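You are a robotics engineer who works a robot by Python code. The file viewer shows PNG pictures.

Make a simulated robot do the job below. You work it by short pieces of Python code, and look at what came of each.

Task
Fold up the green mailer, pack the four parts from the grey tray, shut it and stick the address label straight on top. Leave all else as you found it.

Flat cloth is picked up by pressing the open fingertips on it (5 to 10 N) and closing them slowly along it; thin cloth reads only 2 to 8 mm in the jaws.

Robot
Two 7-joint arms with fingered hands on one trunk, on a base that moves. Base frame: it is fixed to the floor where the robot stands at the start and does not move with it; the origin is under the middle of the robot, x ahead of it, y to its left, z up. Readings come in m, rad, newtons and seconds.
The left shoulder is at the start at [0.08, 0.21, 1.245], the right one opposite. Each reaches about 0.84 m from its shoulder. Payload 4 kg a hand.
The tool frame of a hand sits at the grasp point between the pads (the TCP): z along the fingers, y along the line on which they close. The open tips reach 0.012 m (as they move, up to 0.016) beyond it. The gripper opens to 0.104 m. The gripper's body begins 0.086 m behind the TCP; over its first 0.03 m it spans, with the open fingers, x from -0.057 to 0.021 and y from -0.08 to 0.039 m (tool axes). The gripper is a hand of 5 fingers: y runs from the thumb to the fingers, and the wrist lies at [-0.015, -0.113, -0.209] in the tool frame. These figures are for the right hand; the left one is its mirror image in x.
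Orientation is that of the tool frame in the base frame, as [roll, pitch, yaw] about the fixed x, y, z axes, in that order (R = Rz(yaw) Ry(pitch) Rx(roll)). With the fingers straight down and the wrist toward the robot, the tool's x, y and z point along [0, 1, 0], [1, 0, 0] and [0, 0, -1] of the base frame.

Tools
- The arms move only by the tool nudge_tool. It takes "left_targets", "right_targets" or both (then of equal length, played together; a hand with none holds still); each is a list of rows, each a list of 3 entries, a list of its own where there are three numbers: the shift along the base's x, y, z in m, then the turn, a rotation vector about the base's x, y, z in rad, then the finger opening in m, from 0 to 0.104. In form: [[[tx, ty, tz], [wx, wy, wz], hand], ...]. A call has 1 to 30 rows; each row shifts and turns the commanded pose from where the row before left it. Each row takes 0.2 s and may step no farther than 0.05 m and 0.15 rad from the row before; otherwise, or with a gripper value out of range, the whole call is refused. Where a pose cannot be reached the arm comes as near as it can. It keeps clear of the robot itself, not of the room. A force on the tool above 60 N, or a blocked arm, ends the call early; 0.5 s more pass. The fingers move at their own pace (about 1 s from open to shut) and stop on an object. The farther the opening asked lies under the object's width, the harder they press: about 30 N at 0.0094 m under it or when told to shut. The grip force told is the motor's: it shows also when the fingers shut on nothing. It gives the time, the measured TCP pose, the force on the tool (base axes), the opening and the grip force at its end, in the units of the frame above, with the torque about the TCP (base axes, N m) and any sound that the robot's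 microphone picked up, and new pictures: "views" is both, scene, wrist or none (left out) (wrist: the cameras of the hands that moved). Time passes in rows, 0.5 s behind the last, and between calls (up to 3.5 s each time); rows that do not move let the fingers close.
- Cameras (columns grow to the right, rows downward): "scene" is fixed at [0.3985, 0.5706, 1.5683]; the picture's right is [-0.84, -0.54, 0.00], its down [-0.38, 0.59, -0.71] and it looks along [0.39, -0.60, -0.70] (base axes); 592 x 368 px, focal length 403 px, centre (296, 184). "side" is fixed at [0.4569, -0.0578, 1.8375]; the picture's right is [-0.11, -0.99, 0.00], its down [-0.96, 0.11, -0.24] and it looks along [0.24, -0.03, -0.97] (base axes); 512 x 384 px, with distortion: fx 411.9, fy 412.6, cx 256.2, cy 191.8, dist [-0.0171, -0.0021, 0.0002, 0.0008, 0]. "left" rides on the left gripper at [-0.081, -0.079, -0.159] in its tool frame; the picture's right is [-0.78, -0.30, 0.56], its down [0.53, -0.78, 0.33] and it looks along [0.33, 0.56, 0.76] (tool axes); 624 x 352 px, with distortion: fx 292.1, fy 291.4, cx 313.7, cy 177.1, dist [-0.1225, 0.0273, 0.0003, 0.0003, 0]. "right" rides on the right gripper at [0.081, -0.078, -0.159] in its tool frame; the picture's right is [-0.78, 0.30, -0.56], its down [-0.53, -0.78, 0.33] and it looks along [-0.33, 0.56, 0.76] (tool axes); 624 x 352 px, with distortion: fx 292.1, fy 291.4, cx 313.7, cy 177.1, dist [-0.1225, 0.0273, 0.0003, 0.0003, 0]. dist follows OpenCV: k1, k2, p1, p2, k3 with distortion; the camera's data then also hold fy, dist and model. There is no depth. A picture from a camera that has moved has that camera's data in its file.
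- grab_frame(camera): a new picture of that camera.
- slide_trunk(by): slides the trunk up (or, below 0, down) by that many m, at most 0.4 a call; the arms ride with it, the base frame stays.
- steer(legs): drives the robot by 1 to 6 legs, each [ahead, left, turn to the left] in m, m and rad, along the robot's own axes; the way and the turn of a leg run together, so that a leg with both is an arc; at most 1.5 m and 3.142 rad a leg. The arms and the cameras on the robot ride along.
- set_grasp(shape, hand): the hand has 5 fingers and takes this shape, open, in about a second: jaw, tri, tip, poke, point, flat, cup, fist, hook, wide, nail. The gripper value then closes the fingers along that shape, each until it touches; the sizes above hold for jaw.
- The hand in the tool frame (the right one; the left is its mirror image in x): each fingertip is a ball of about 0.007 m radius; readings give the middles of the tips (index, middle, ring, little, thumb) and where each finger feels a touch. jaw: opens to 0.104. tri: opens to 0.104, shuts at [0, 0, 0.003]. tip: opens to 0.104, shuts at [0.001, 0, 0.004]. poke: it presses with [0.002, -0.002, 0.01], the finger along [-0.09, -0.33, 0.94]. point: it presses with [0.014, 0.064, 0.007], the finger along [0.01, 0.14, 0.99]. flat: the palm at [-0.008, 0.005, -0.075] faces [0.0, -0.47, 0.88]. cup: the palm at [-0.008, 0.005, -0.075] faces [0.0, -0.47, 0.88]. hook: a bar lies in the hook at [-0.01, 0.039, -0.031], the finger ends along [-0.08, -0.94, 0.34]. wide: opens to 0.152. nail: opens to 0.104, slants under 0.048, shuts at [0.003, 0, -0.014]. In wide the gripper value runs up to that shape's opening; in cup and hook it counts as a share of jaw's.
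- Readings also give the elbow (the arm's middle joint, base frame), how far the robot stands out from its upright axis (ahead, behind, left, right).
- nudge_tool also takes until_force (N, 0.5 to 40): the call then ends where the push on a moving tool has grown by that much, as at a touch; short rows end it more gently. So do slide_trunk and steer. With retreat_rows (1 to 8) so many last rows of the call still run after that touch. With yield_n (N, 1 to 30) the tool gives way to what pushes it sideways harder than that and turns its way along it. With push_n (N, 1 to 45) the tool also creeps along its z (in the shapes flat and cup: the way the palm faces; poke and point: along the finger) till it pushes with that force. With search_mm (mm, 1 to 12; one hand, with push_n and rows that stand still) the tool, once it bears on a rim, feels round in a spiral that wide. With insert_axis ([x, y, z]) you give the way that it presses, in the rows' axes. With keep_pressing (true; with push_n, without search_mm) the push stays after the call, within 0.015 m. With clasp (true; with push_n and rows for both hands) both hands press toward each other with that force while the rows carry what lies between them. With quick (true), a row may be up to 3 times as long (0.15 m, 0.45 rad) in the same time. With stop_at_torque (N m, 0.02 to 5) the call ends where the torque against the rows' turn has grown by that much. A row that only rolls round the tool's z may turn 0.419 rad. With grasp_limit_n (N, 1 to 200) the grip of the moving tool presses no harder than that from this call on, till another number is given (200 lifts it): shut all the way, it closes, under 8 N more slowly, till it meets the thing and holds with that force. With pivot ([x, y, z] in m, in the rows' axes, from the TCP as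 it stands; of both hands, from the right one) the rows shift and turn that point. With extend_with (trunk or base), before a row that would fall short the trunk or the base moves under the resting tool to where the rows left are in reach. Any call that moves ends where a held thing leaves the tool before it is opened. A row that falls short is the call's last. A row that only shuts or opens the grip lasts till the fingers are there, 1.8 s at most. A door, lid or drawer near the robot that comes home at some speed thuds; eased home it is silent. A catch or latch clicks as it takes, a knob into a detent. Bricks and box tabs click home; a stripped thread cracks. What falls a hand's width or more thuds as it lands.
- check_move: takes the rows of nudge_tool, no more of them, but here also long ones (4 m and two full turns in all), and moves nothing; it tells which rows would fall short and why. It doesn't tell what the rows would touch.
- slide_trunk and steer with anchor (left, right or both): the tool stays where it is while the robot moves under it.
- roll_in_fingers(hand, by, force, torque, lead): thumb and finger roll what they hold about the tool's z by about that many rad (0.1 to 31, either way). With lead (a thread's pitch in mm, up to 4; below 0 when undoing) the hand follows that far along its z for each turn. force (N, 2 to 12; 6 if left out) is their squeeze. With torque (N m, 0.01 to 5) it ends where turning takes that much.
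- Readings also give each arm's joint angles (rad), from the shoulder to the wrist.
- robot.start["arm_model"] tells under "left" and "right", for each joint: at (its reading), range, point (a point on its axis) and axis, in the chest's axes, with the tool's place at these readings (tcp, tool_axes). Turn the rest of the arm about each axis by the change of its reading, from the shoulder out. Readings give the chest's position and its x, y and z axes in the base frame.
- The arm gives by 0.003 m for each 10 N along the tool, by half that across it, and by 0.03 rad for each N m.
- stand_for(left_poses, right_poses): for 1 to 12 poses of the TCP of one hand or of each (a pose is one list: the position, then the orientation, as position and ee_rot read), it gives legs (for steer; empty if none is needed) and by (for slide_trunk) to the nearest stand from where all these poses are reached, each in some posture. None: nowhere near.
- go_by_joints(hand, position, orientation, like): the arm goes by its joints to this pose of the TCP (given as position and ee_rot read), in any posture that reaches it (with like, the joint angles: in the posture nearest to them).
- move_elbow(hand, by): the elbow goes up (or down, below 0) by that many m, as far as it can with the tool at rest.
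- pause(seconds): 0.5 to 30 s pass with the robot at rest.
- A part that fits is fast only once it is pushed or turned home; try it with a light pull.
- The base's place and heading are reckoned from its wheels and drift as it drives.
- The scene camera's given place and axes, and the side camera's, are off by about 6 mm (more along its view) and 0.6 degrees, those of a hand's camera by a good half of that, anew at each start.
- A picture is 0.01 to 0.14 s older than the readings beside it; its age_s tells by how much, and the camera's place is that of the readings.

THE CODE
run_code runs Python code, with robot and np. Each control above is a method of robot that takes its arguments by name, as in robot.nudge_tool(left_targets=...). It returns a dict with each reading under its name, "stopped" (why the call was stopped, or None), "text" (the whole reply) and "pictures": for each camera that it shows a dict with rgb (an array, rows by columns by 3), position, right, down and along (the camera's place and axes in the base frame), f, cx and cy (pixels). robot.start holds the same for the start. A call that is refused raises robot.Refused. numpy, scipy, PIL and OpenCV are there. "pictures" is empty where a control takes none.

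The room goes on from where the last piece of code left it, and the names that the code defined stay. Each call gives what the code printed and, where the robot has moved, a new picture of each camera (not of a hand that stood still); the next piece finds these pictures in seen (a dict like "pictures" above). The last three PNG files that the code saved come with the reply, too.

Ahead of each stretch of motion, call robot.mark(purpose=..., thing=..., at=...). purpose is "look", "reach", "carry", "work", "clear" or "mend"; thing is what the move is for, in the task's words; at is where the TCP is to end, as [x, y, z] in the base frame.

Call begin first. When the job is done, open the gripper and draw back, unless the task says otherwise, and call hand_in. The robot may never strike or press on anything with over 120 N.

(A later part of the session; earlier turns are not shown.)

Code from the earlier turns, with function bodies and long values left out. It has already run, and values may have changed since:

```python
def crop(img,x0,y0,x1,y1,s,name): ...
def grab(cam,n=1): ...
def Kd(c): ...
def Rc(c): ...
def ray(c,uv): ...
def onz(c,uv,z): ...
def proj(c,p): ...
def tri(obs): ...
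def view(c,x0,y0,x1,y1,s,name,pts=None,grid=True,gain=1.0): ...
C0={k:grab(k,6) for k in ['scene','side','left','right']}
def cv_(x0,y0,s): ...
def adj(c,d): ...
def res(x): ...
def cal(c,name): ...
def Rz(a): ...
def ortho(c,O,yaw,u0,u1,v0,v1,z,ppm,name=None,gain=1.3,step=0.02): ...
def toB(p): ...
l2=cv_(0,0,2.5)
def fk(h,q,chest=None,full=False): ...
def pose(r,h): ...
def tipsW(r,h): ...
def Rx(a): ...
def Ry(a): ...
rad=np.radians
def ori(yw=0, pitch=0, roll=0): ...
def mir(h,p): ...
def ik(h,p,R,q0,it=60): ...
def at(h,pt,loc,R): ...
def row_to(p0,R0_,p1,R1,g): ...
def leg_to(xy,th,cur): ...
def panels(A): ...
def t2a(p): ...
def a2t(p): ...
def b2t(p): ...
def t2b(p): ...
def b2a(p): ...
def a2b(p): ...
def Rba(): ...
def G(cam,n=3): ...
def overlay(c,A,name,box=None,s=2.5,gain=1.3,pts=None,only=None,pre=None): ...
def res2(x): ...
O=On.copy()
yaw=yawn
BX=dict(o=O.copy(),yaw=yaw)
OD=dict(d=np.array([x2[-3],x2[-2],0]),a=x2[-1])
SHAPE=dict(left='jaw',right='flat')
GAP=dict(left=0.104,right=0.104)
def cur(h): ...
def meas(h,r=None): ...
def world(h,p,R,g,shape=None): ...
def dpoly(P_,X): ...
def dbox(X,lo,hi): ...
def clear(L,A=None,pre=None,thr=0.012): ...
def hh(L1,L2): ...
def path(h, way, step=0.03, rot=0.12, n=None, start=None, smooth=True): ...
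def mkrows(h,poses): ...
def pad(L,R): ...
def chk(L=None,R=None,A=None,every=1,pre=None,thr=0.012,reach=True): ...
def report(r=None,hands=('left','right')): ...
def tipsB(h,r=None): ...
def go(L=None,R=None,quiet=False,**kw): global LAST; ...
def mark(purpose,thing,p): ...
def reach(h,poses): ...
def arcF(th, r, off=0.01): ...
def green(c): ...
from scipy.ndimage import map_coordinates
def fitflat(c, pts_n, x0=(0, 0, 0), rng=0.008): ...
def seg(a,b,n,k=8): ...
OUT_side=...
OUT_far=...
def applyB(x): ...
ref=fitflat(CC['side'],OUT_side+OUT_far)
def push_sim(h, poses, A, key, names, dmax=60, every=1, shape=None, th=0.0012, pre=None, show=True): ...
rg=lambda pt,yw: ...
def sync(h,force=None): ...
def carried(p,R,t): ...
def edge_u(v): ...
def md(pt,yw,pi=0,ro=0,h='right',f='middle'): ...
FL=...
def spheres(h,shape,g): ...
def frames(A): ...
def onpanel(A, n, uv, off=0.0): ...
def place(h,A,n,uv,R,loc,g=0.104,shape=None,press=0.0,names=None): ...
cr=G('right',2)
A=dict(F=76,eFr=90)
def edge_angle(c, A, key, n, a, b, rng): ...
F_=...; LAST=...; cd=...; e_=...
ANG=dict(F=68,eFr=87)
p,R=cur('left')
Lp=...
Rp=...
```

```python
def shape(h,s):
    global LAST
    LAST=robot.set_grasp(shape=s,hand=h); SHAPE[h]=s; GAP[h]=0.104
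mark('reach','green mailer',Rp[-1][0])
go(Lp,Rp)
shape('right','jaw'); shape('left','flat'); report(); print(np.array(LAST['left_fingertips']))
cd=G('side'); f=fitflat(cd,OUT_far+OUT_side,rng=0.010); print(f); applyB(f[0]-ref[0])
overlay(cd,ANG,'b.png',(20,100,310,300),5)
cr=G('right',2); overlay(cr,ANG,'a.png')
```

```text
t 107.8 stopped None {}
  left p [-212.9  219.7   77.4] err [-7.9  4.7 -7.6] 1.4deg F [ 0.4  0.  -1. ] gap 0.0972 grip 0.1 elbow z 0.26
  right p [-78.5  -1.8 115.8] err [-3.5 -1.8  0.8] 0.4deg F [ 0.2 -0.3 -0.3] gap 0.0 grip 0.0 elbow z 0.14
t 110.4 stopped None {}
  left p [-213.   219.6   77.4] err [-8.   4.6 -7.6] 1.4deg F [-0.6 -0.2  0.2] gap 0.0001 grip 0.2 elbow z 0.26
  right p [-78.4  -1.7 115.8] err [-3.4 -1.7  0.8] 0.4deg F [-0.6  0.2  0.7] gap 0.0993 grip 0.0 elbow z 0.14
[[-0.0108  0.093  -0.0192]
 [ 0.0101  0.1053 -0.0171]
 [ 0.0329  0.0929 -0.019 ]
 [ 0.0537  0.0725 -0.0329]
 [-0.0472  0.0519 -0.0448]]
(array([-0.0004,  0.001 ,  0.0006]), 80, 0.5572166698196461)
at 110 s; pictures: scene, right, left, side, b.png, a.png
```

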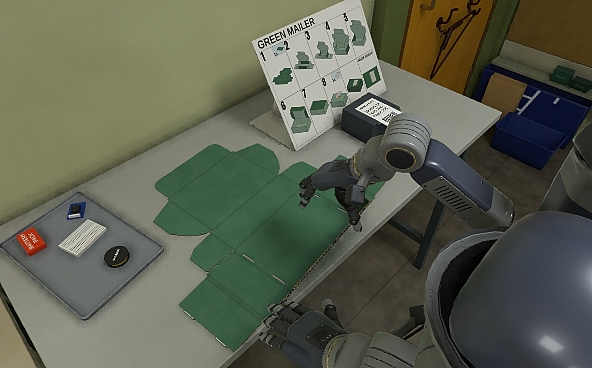

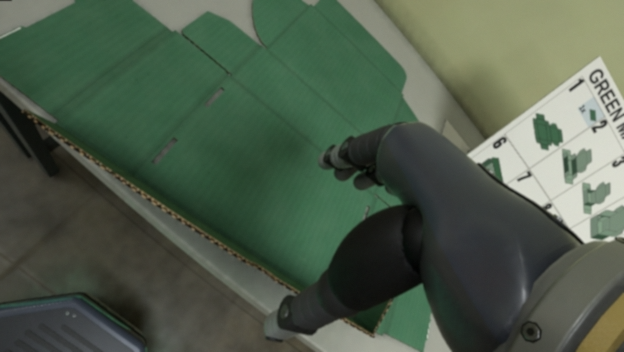

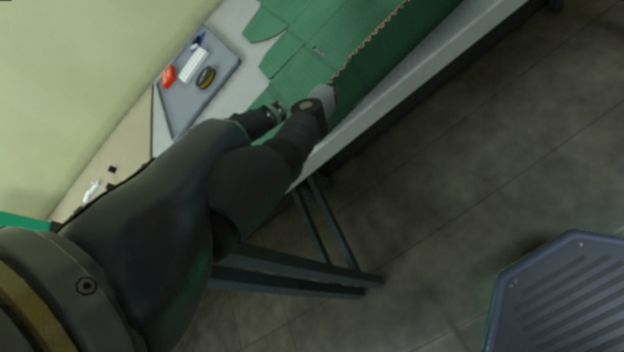

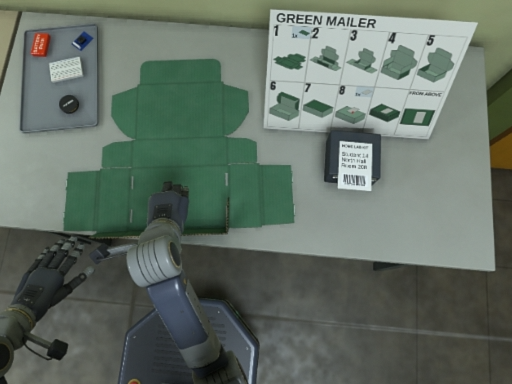

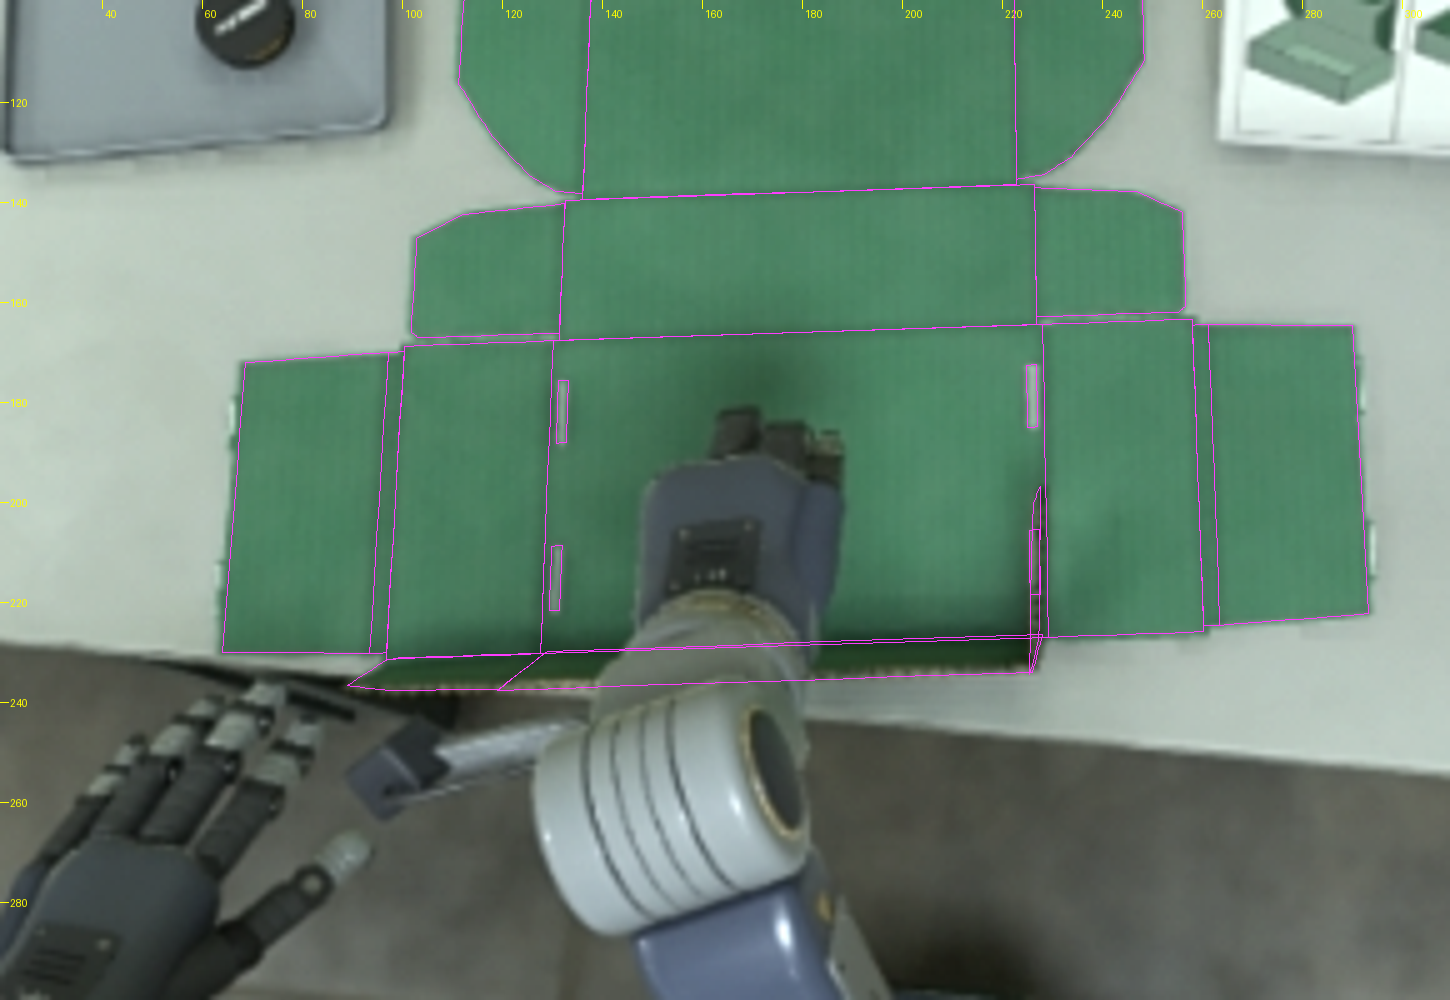

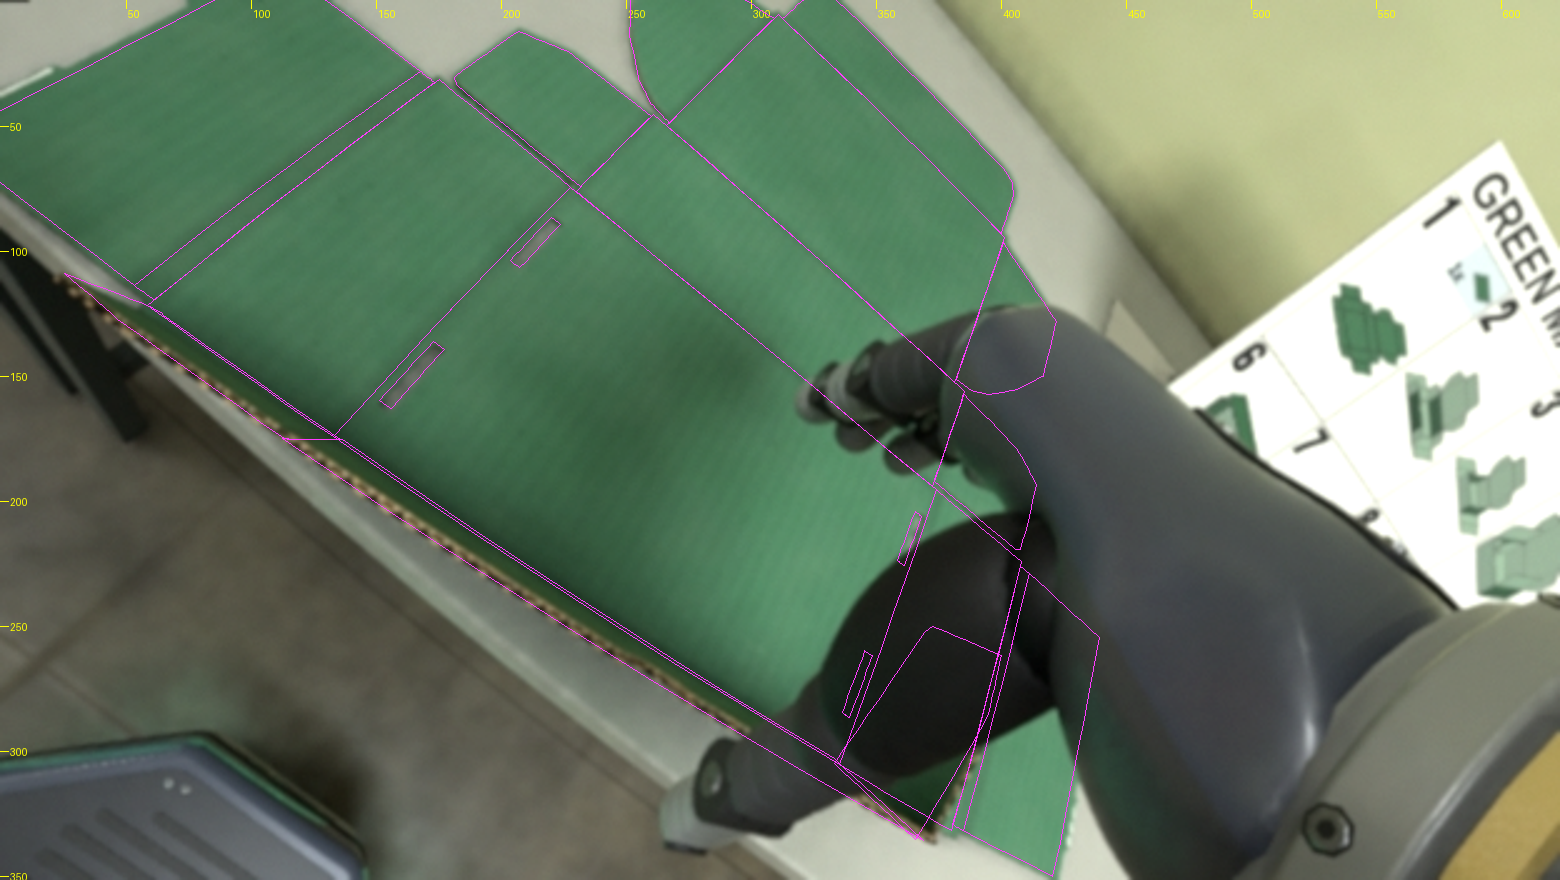

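```python
sync('left'); sync('right')
def in_tool(c,h,uv,x):
    o,v=ray(c,uv); p,R=pose(LAST,h); o=R.T@(t2a(o)-p); v=R.T@(Rz(OD['a'])@v); t=(x-o[0])/v[0]; return o+v*t,t
for n,uv,rp in [('tip',(680,812),40),('ip',(735,787),45),('mid',(790,745),50),('mcp',(850,705),62),('thenar',(925,630),100),('base',(1030,570),58)]:
    X,t=in_tool(cr,'right',l2(*uv),0.002); print(n,X,'r',round(rp/2.5/292*t,4))
for n,uv,rp in [('tip',(817,402),22),('dip',(835,385),26),('pip',(872,375),33),('mcp',(975,365),40)]:
    X,t=in_tool(cr,'right',l2(*uv),0.009); print(n,X,'r',round(rp/2.5/292*t,4))
# left thumb at opening 0.046 (earlier picture)
for n,uv,rp in [('ip',(330,282),17),('mid',(314,282),17),('mcp',(296,285),22),('thenar',(255,252),42),('base',(225,225),24)]:
    cl=G('left',1); X,t=in_tool(cl,'left',uv,-0.002); print(n,X,'r',round(rp/292*t,4))
for n,uv,rp in [('tip',(312,188),9),('dip',(303,173),10),('pip',(277,149),13),('mcp',(238,143),16)]:
    X,t=in_tool(cl,'left',uv,-0.009); print(n,X,'r',round(rp/292*t,4))
```

```text
tip [ 0.002  -0.0607  0.0026] r 0.01
ip [ 0.002  -0.0541 -0.0182] r 0.0102
mid [ 0.002  -0.0452 -0.0341] r 0.0105
mcp [ 0.002  -0.0378 -0.0502] r 0.012
thenar [ 0.002  -0.025  -0.0664] r 0.0183
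base [ 0.002  -0.0181 -0.0885] r 0.0097
tip [ 0.009   0.0532 -0.0074] r 0.0064
dip [ 0.009   0.0559 -0.015 ] r 0.0075
pip [ 0.009   0.0495 -0.0337] r 0.0087
mcp [ 0.009   0.0302 -0.0737] r 0.0085
ip [-0.002  -0.0366 -0.009 ] r 0.0101
mid [-0.002  -0.0375 -0.0258] r 0.0093
mcp [-0.002  -0.0399 -0.0424] r 0.011
thenar [-0.002  -0.0262 -0.066 ] r 0.0191
base [-0.002  -0.0162 -0.0811] r 0.0104
tip [-0.009   0.0279 -0.0037] r 0.0062
dip [-0.009   0.0389 -0.0092] r 0.0069
pip [-0.009   0.0483 -0.0336] r 0.0085
mcp [-0.009   0.0322 -0.0707] r 0.0087
at 110 s; pictures: none, as the robot has not moved
```

```python
def spheres(h,shape,g):
    L=[]
    def cap(a,b,r0,r1,tag):
        a=np.array(a,float);b=np.array(b,float);n=max(2,int(np.linalg.norm(a-b)/0.005)+1)
        for t in np.linspace(0,1,n): L.append((*(a+(b-a)*t),r0+(r1-r0)*t,tag))
    MC=[(0.011,0.028,-0.072),(-0.010,0.030,-0.072),(-0.030,0.026,-0.074),(-0.048,0.018,-0.078)]
    if shape=='flat':
        d=np.array([0,.88,.47]); n=np.array([0,.47,-.88])
        for t,k in enumerate(['index','middle','ring','little']):
            f=np.array(FL[k]); s=0.8 if t==3 else 1; dip=f-0.022*s*d+0.005*n; pip=f-0.048*s*d+0.006*n
            cap(f,dip,0.007,0.0085,t); cap(dip,pip,0.0085,0.0095,t); cap(pip,MC[t],0.0095,0.010,t); L.append((*(f+0.006*d+0.003*n),0.003,t))
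        cap(FL['thumb'],(0.032,0.005,-0.072),0.0095,0.011,4); cap((0.03,0.0,-0.075),(0.010,-0.03,-0.092),0.015,0.015,4)
    else:
        y=0.007+g/2; w=g/0.104
        for (x_,z_),m,t in zip([(0.006,0.004),(-0.011,0.004),(-0.028,0),(-0.043,-0.016)],MC,range(4)):
            tip=np.array([x_,y,z_]); pip=np.array([(x_+m[0])/2,[0.036+0.018*w**.5,0.04+0.024*w**.5,0.036+0.022*w**.5,0.03+0.02*w**.5][t],[-0.033,-0.034,-0.036,-0.044][t]])
            if shape=='tip' and t>0: tip=np.array([x_,0.0,-0.02]); pip=np.array([x_,0.032,-0.035])
            cap(tip,pip,0.007,0.009,t); cap(pip,m,0.009,0.010,t)
        tm=(0.002,-0.036-0.002*w,-0.040-0.01*w); ip=(0.001,-0.02-0.034*w,-0.017)
        cap((0,-y-0.002,0.002),ip,0.0095,0.010,4); cap(ip,tm,0.010,0.012,4); cap(tm,(0.002,-0.025,-0.066),0.012,0.0185,4); cap((0.002,-0.025,-0.066),(0.002,-0.018,-0.088),0.0185,0.012,4)
    for x_ in(0.008,-0.01,-0.028,-0.045): cap((x_,0.024,-0.080),(x_*0.7-0.005,-0.04,-0.114),0.013,0.019,5)
    cap((-0.015,-0.055,-0.132),(-0.015,-0.09,-0.178),0.036,0.036,6)
    L.append((-0.015,-0.113,-0.209,0.055,6)); L.append((0.085,-0.085,-0.168,0.022,7)); cap((0.02,-0.08,-0.165),(0.08,-0.085,-0.168),0.009,0.009,7)
    L=np.array(L); L[:,:3]=mir(h,L[:,:3]); return L
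RH=ori(4,-2)
Rp=path('right',[([-0.088,0.0,0.075],RH),([-0.106,0.0,0.035],RH),([-0.108,0,0.017],RH)],step=0.02)
Lp=path('left',[md([-0.125,0.19,0.06],-8,4,h='left'),md([-0.116,0.172,0.036],-5,4,h='left')],n=len(Rp))
chk(Lp,Rp,ANG)
for u in(-0.1,-0.085,-0.078,-0.074):
    print(u,push_sim('right',[(np.array([u,0,0.011]),RH,0.104)],dict(F=60),'F',['F'],show=False))
```

```text
0 L {} R {} cam-cam 131
1 L {} R {} cam-cam 128
2 L {} R {} cam-cam 123
3 L {'eFl': 'middle 12'} R {} cam-cam 113
4 L {} R {} cam-cam 100
5 L {} R {'table': 'index 6', 'base': 'index 4', 'F': 'thumb 11'} thumb-cam 88
['every row is in reach']
-0.1 {'F': np.float64(68.0)}
-0.085 {'F': np.float64(82.0)}
-0.078 {'F': np.float64(87.0)}
-0.074 {'F': np.float64(90.0)}
at 110 s; pictures: scene, side
```

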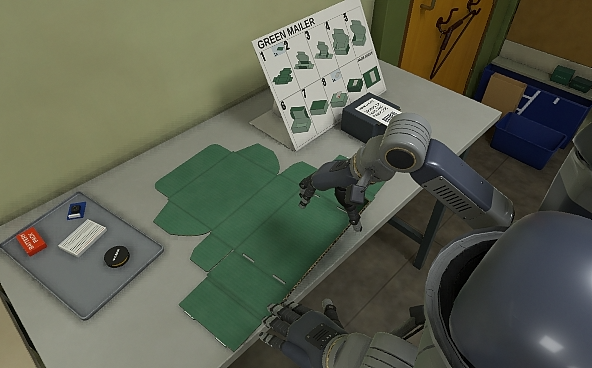

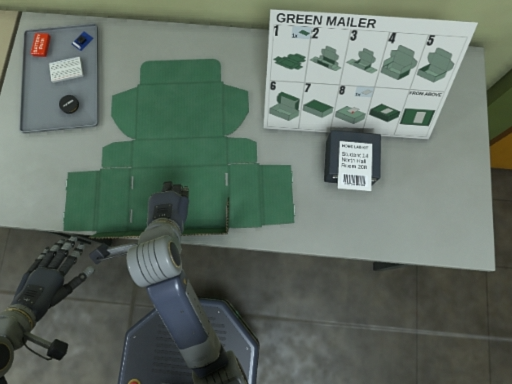

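```python
vH=-0.024
Rp=path('right',[([-0.090,-0.012,0.075],RH),([-0.106,vH,0.035],RH),([-0.107,vH,0.0155],RH)],step=0.02)
Lp=path('left',[md([-0.128,0.19,0.06],-8,4,h='left'),md([-0.116,0.172,0.036],-5,4,h='left')],n=len(Rp))
mark('reach','green mailer',[-0.078,vH,0.012])
go(Lp,Rp)
p,R=cur('right')
go(R=[(p,R,0.104)]*3+path('right',[(np.array([-0.079,vH,p[2]]),R)],step=0.007),push_n=4)
p,R=cur('right'); mark('work','green mailer',p)
go(R=[(p,R,0.104)]*4,push_n=15,keep_pressing=True)
def refit(pts=None,rng=0.010,x0=(0,0,0)):
    global cd
    cd=G('side'); f=fitflat(cd,pts or OUT_far+OUT_side,x0=x0,rng=rng); applyB(f[0]-ref[0]); print('shift',np.round((f[0]-ref[0])*[1000,1000,57.3],1),f[1:],'box',np.round(toB(BX['o'])*1000,1),round(np.degrees(BX['yaw']-yaw),1))
refit()
F_,s=edge_angle(cd,{},'F','F',(-154,-115),(-154,-75),np.arange(60,100,0.5)); print(F_)
cr=G('right',2); overlay(cr,dict(F=87,eFr=87),'a.png')
```

```text
t 114.0 stopped None {}
  left p [-218.1  169.6    8.8] err [ 2.3 -0.8 -0.9] 0.2deg F [ 0.1 -0.4  0.2] gap 0.0001 grip 0.1 elbow z 0.25
  right p [-105.4  -22.9   17.2] err [1.6 1.1 1.7] 0.2deg F [0.  0.  0.2] gap 0.0993 grip 0.0 elbow z 0.14
t 115.8 stopped None {'right_touch': [None, [-0.0099, 0.0613, 0.0124], None, None, None]}
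  left p [-219.7  170.8    8.7] err [ 0.7  0.4 -1. ] 0.2deg F [-0.4 -0.   0.4] gap 0.0001 grip 0.0 elbow z 0.25
  right p [-77.5 -22.9  13.6] err [-0.4  0.1  1.7] 0.0deg F [-2.5  0.4  5.8] gap 0.0994 grip 0.1 elbow z 0.14
t 116.8 stopped None {'left_mean force': [-0.22, 0.09, -0.26], 'right_mean force': [-3.24, -0.1, 9.81], 'right_touch': [None, [-0.0103, 0.0609, 0.0112], None, None, None]}
  left p [-220.4  170.1    8. ] err [ 0.1 -0.3 -1.7] 0.3deg F [ 0.6  0.5 -0.4] gap 0.0001 grip 0.0 elbow z 0.25
  right p [-77.  -22.2  10.7] err [-0.5 -0.1  2.9] 0.0deg F [-3.1 -0.7 14. ] gap 0.098 grip 0.0 elbow z 0.13
shift [ 0.1 -0.   0. ] (80, 0.5269149256499712) box [-31.2 -10.3  -1. ] 7.2
67.5
at 117 s; pictures: scene, right, left, side, a.png
```

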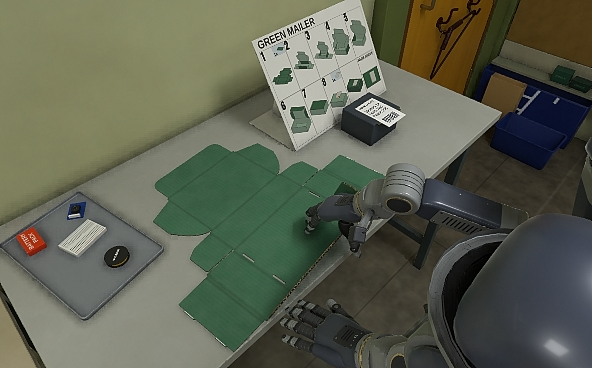

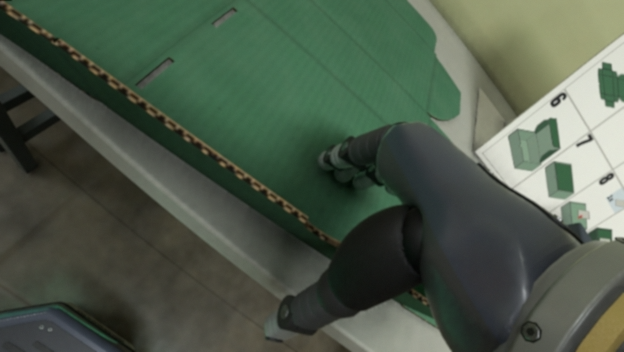

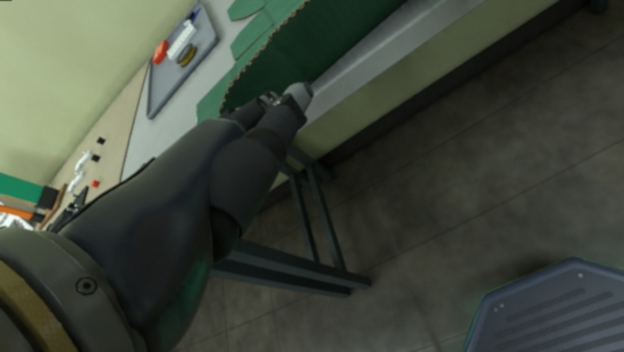

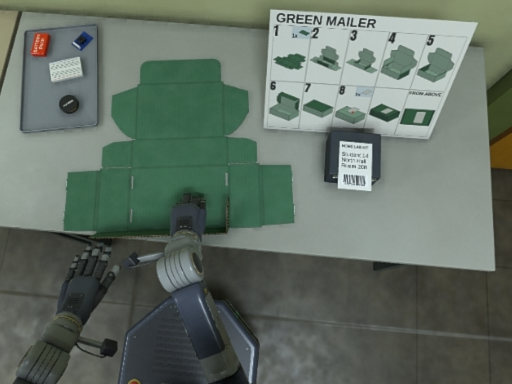

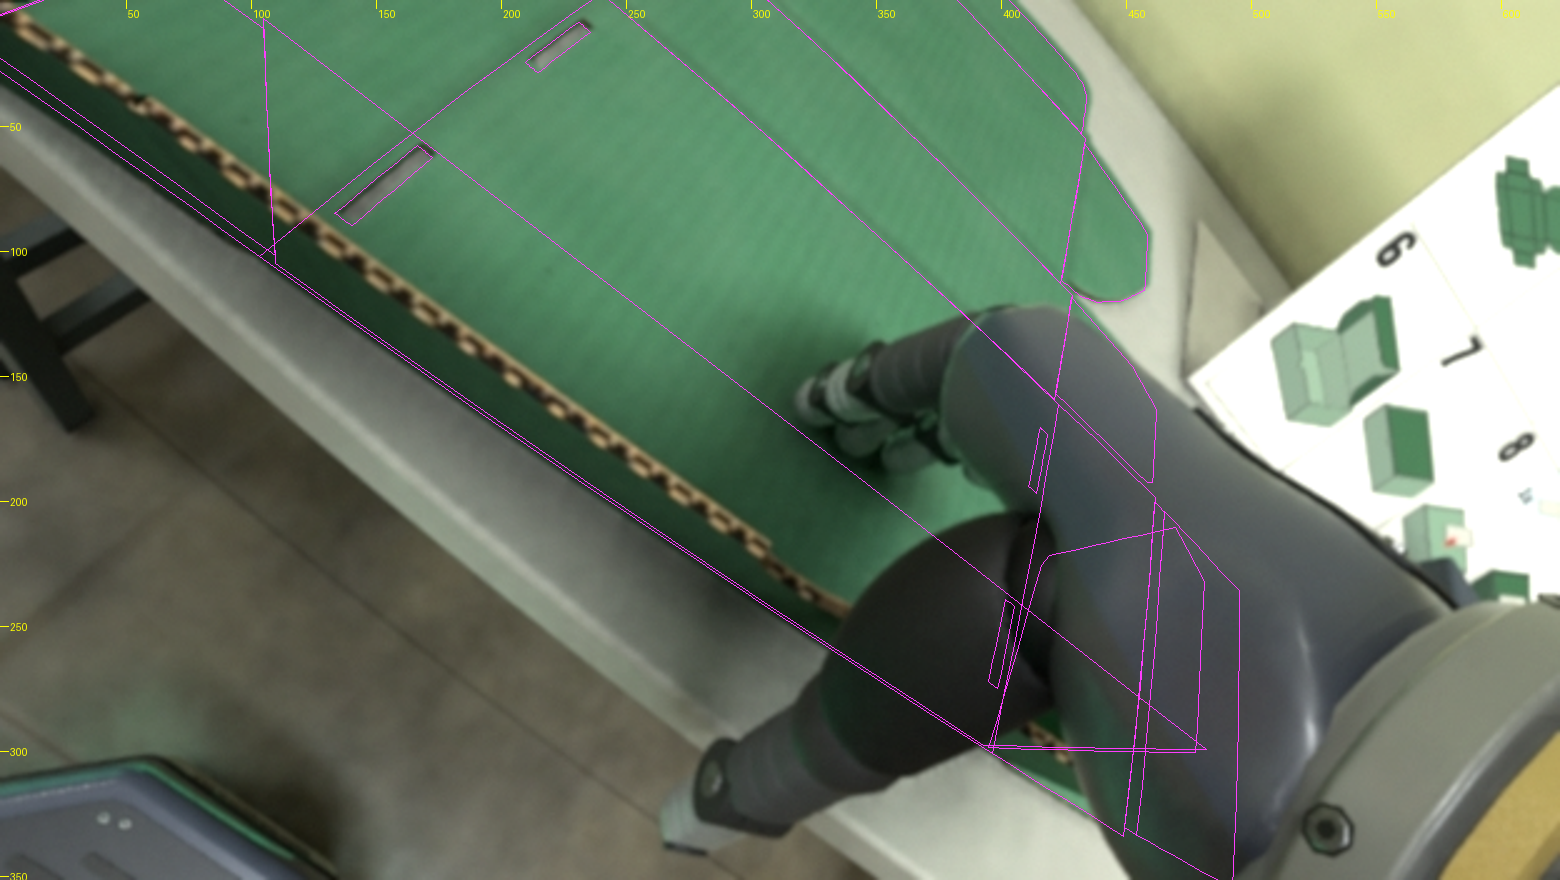

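```python
cs=G('scene',4); p,R=meas('right')
pts=b2t(p+np.array([[0.002,-0.0607,0.0026],[0.002,-0.0541,-0.0182],[0.002,-0.0378,-0.0502],[0.002,-0.025,-0.0664],[0.002,-0.0181,-0.0885]])@R.T)
overlay(cs,dict(F=67.5,eFr=87),'a.png',(290,165,420,275),11,2.0,pts=pts,only=['F','eFr'])
view(C0['scene'],455,120,505,195,14,'b.png',gain=2.2)
print(tipsB('right'))
```

```text
[[-0.0194 -0.0124  0.0076]
 [-0.0178 -0.0291  0.0074]
 [-0.0155 -0.0463  0.0109]
 [-0.0171 -0.0616  0.0293]
 [-0.1365 -0.0262  0.0085]]
at 117 s; pictures: a.png, b.png
```

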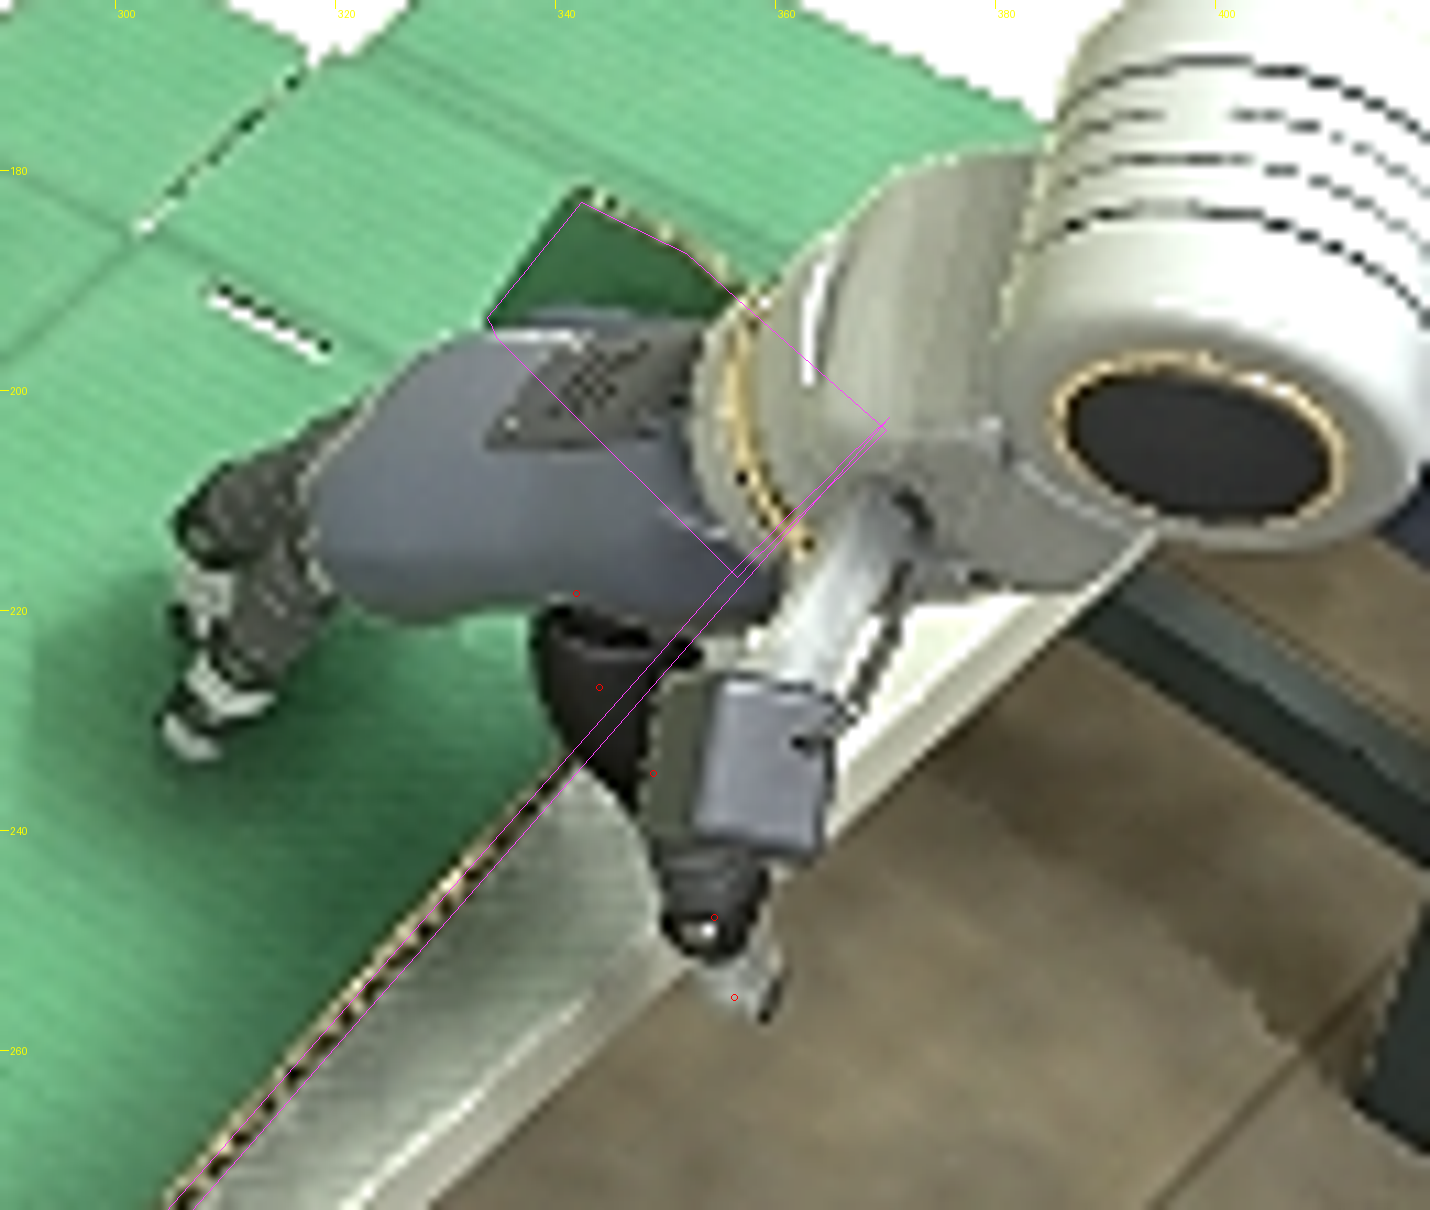

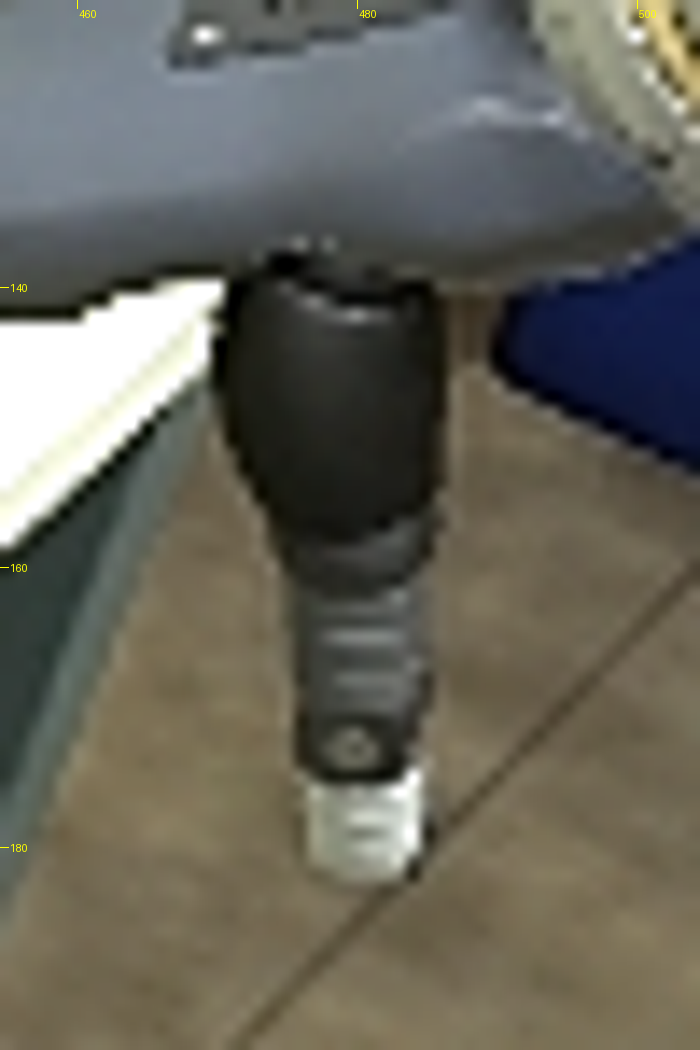

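```python
sync('right',force=Rba()@[0,0,14]); p,R=cur('right'); p=np.array([-0.0775,-0.023,p[2]+0.002])
Rp=[(p+[0.0235*t,0,0],RH,0.104-0.044*t) for t in np.linspace(0.2,1,5)]
mark('work','green mailer',Rp[-1][0])
go(R=Rp+[Rp[-1]])
p,R=cur('right')
go(R=[(p,R,0.06)]*4,push_n=15,keep_pressing=True)
refit(); F_,s=edge_angle(cd,{},'F','F',(-154,-118),(-154,-90),np.arange(60,100,0.5)); print(F_,tipsB('right'))
cr=G('right',2); F2,s=edge_angle(cr,{},'F','F',(-154,20),(-154,118),np.arange(60,100,0.5)); print(F2); overlay(cr,dict(F=F2,eFr=87),'a.png')
```

```text
t 118.5 stopped None {'right_touch': [[0.0101, 0.0368, 0.0112], [-0.0114, 0.0341, 0.0113], None, None, None]}
  left p [-220.8  170.3    8.3] err [-0.2 -0.2 -1.4] 0.3deg F [-0.   0.1 -0.3] gap 0.0001 grip 0.0 elbow z 0.25
  right p [-55.8 -23.6  13.4] err [-1.8 -0.6  4.9] 0.9deg F [-6.6 -0.6 16.1] gap 0.0565 grip 0.1 elbow z 0.13
t 119.8 stopped None {'left_mean force': [0.09, -0.01, 0.39], 'right_mean force': [-3.18, 0.46, 14.55], 'right_touch': [[0.0095, 0.0459, 0.0118], [-0.009, 0.0353, 0.0118], None, None, None]}
  left p [-220.2  170.5    8. ] err [ 0.3  0.  -1.7] 0.3deg F [ 0.7  0.6 -0.4] gap 0.0001 grip 0.0 elbow z 0.25
  right p [-53.1 -22.7  13.2] err [-0.4  0.   4.3] 0.0deg F [-0.9  0.7 14.1] gap 0.0633 grip 0.2 elbow z 0.14
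shift [4707.3  206.1    2.5] (33, 1.3182395691131235) box [4613.5  782.2   -1. ] 9.6
60.0 [[-4.7244 -0.0159  0.0081]
 [-4.73   -0.0334  0.0075]
 [-4.7274 -0.0505  0.0113]
 [-4.7257 -0.0654  0.0235]
 [-4.8037 -0.0242  0.0115]]
60.0
at 120 s; pictures: scene, right, side, a.png
```

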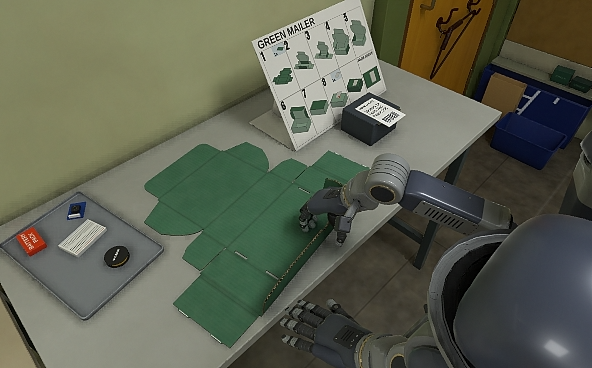

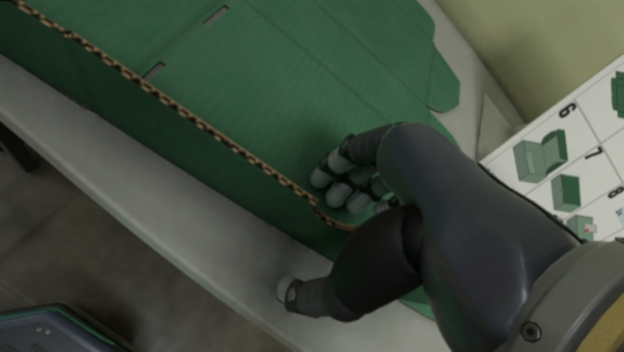

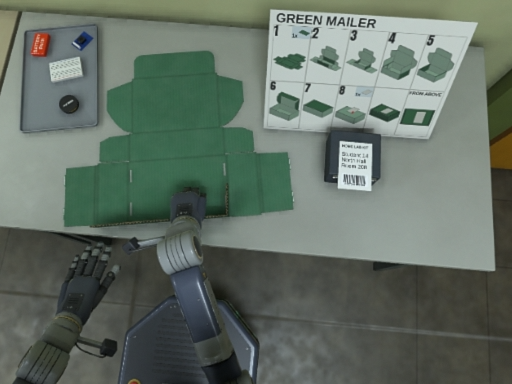

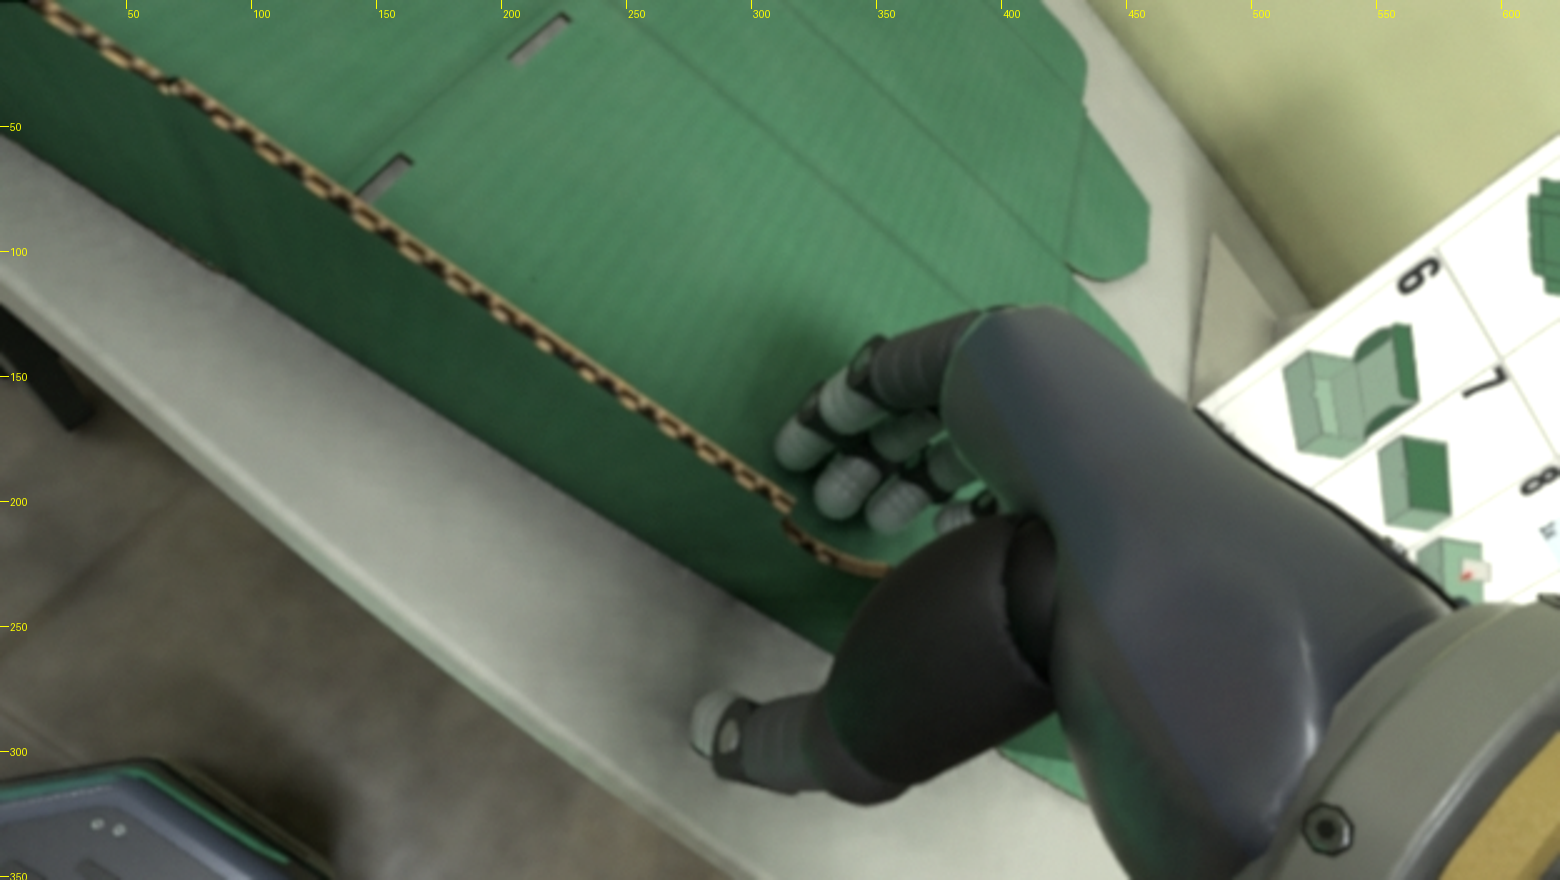

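```python
def setB(u,v,a): BX.update(o=O+Rz(yaw)@[u/1000,v/1000,-0.001],yaw=yaw+rad(a))
def refit(pts=None,rng=0.010,x0=(0,0,0),cam='side'):
    global cd
    cd=G(cam); pts=pts or OUT_far+OUT_side; best=None
    for dx in(0,0.015,-0.015):
        for da in(0,0.06,-0.06):
            try:
                f=fitflat(cd,pts,x0=np.array(x0)+[dx,0,da],rng=rng); f=fitflat(cd,pts,x0=f[0],rng=0.007)
            except Exception: continue
            if np.abs(f[0][:2]).max()<0.08 and(best is None or f[1]-10*f[2]>best[1]-10*best[2]): best=f
            if best is not None and best[1]>0.8*len(pts) and best[2]<0.7: break
        else: continue
        break
    f=best
    if f is None or f[1]<0.4*len(pts): print('no fit',f); return
    applyB(f[0]-ref[0]); print('shift',np.round((f[0]-ref[0])*[1000,1000,57.3],1),f[1:],'box',np.round(toB(BX['o'])*1000,1),round(np.degrees(BX['yaw']-yaw),1))
setB(-31.2,-10.3,7.2); refit(x0=(0.02,0,0.04),rng=0.014)
F2,s=edge_angle(cr,{},'F','F',(-154,20),(-154,118),np.arange(55,100,0.5)); F_,s=edge_angle(cd,{},'F','F',(-154,70),(-154,118),np.arange(55,100,0.5)); print(F2,F_,tipsB('right'),meas('right')[0])
overlay(cr,dict(F=F2,eFr=87),'a.png'); overlay(cd,dict(F=F2,eFr=87),'b.png',(40,100,310,280),5)
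cs=G('scene',4); overlay(cs,None,'c.png',(280,155,410,265),11,2.0)
```

```text
shift [21.9  2.7  2.4] (80, 0.5760433569810902) box [-9.9 -4.9 -1. ] 9.6
55.5 56.5 [[-0.0345 -0.0148  0.0081]
 [-0.0401 -0.0323  0.0075]
 [-0.0375 -0.0494  0.0113]
 [-0.0357 -0.0642  0.0235]
 [-0.1138 -0.0232  0.0115]] [-0.076  -0.0223  0.0132]
at 120 s; pictures: a.png, b.png, c.png
```

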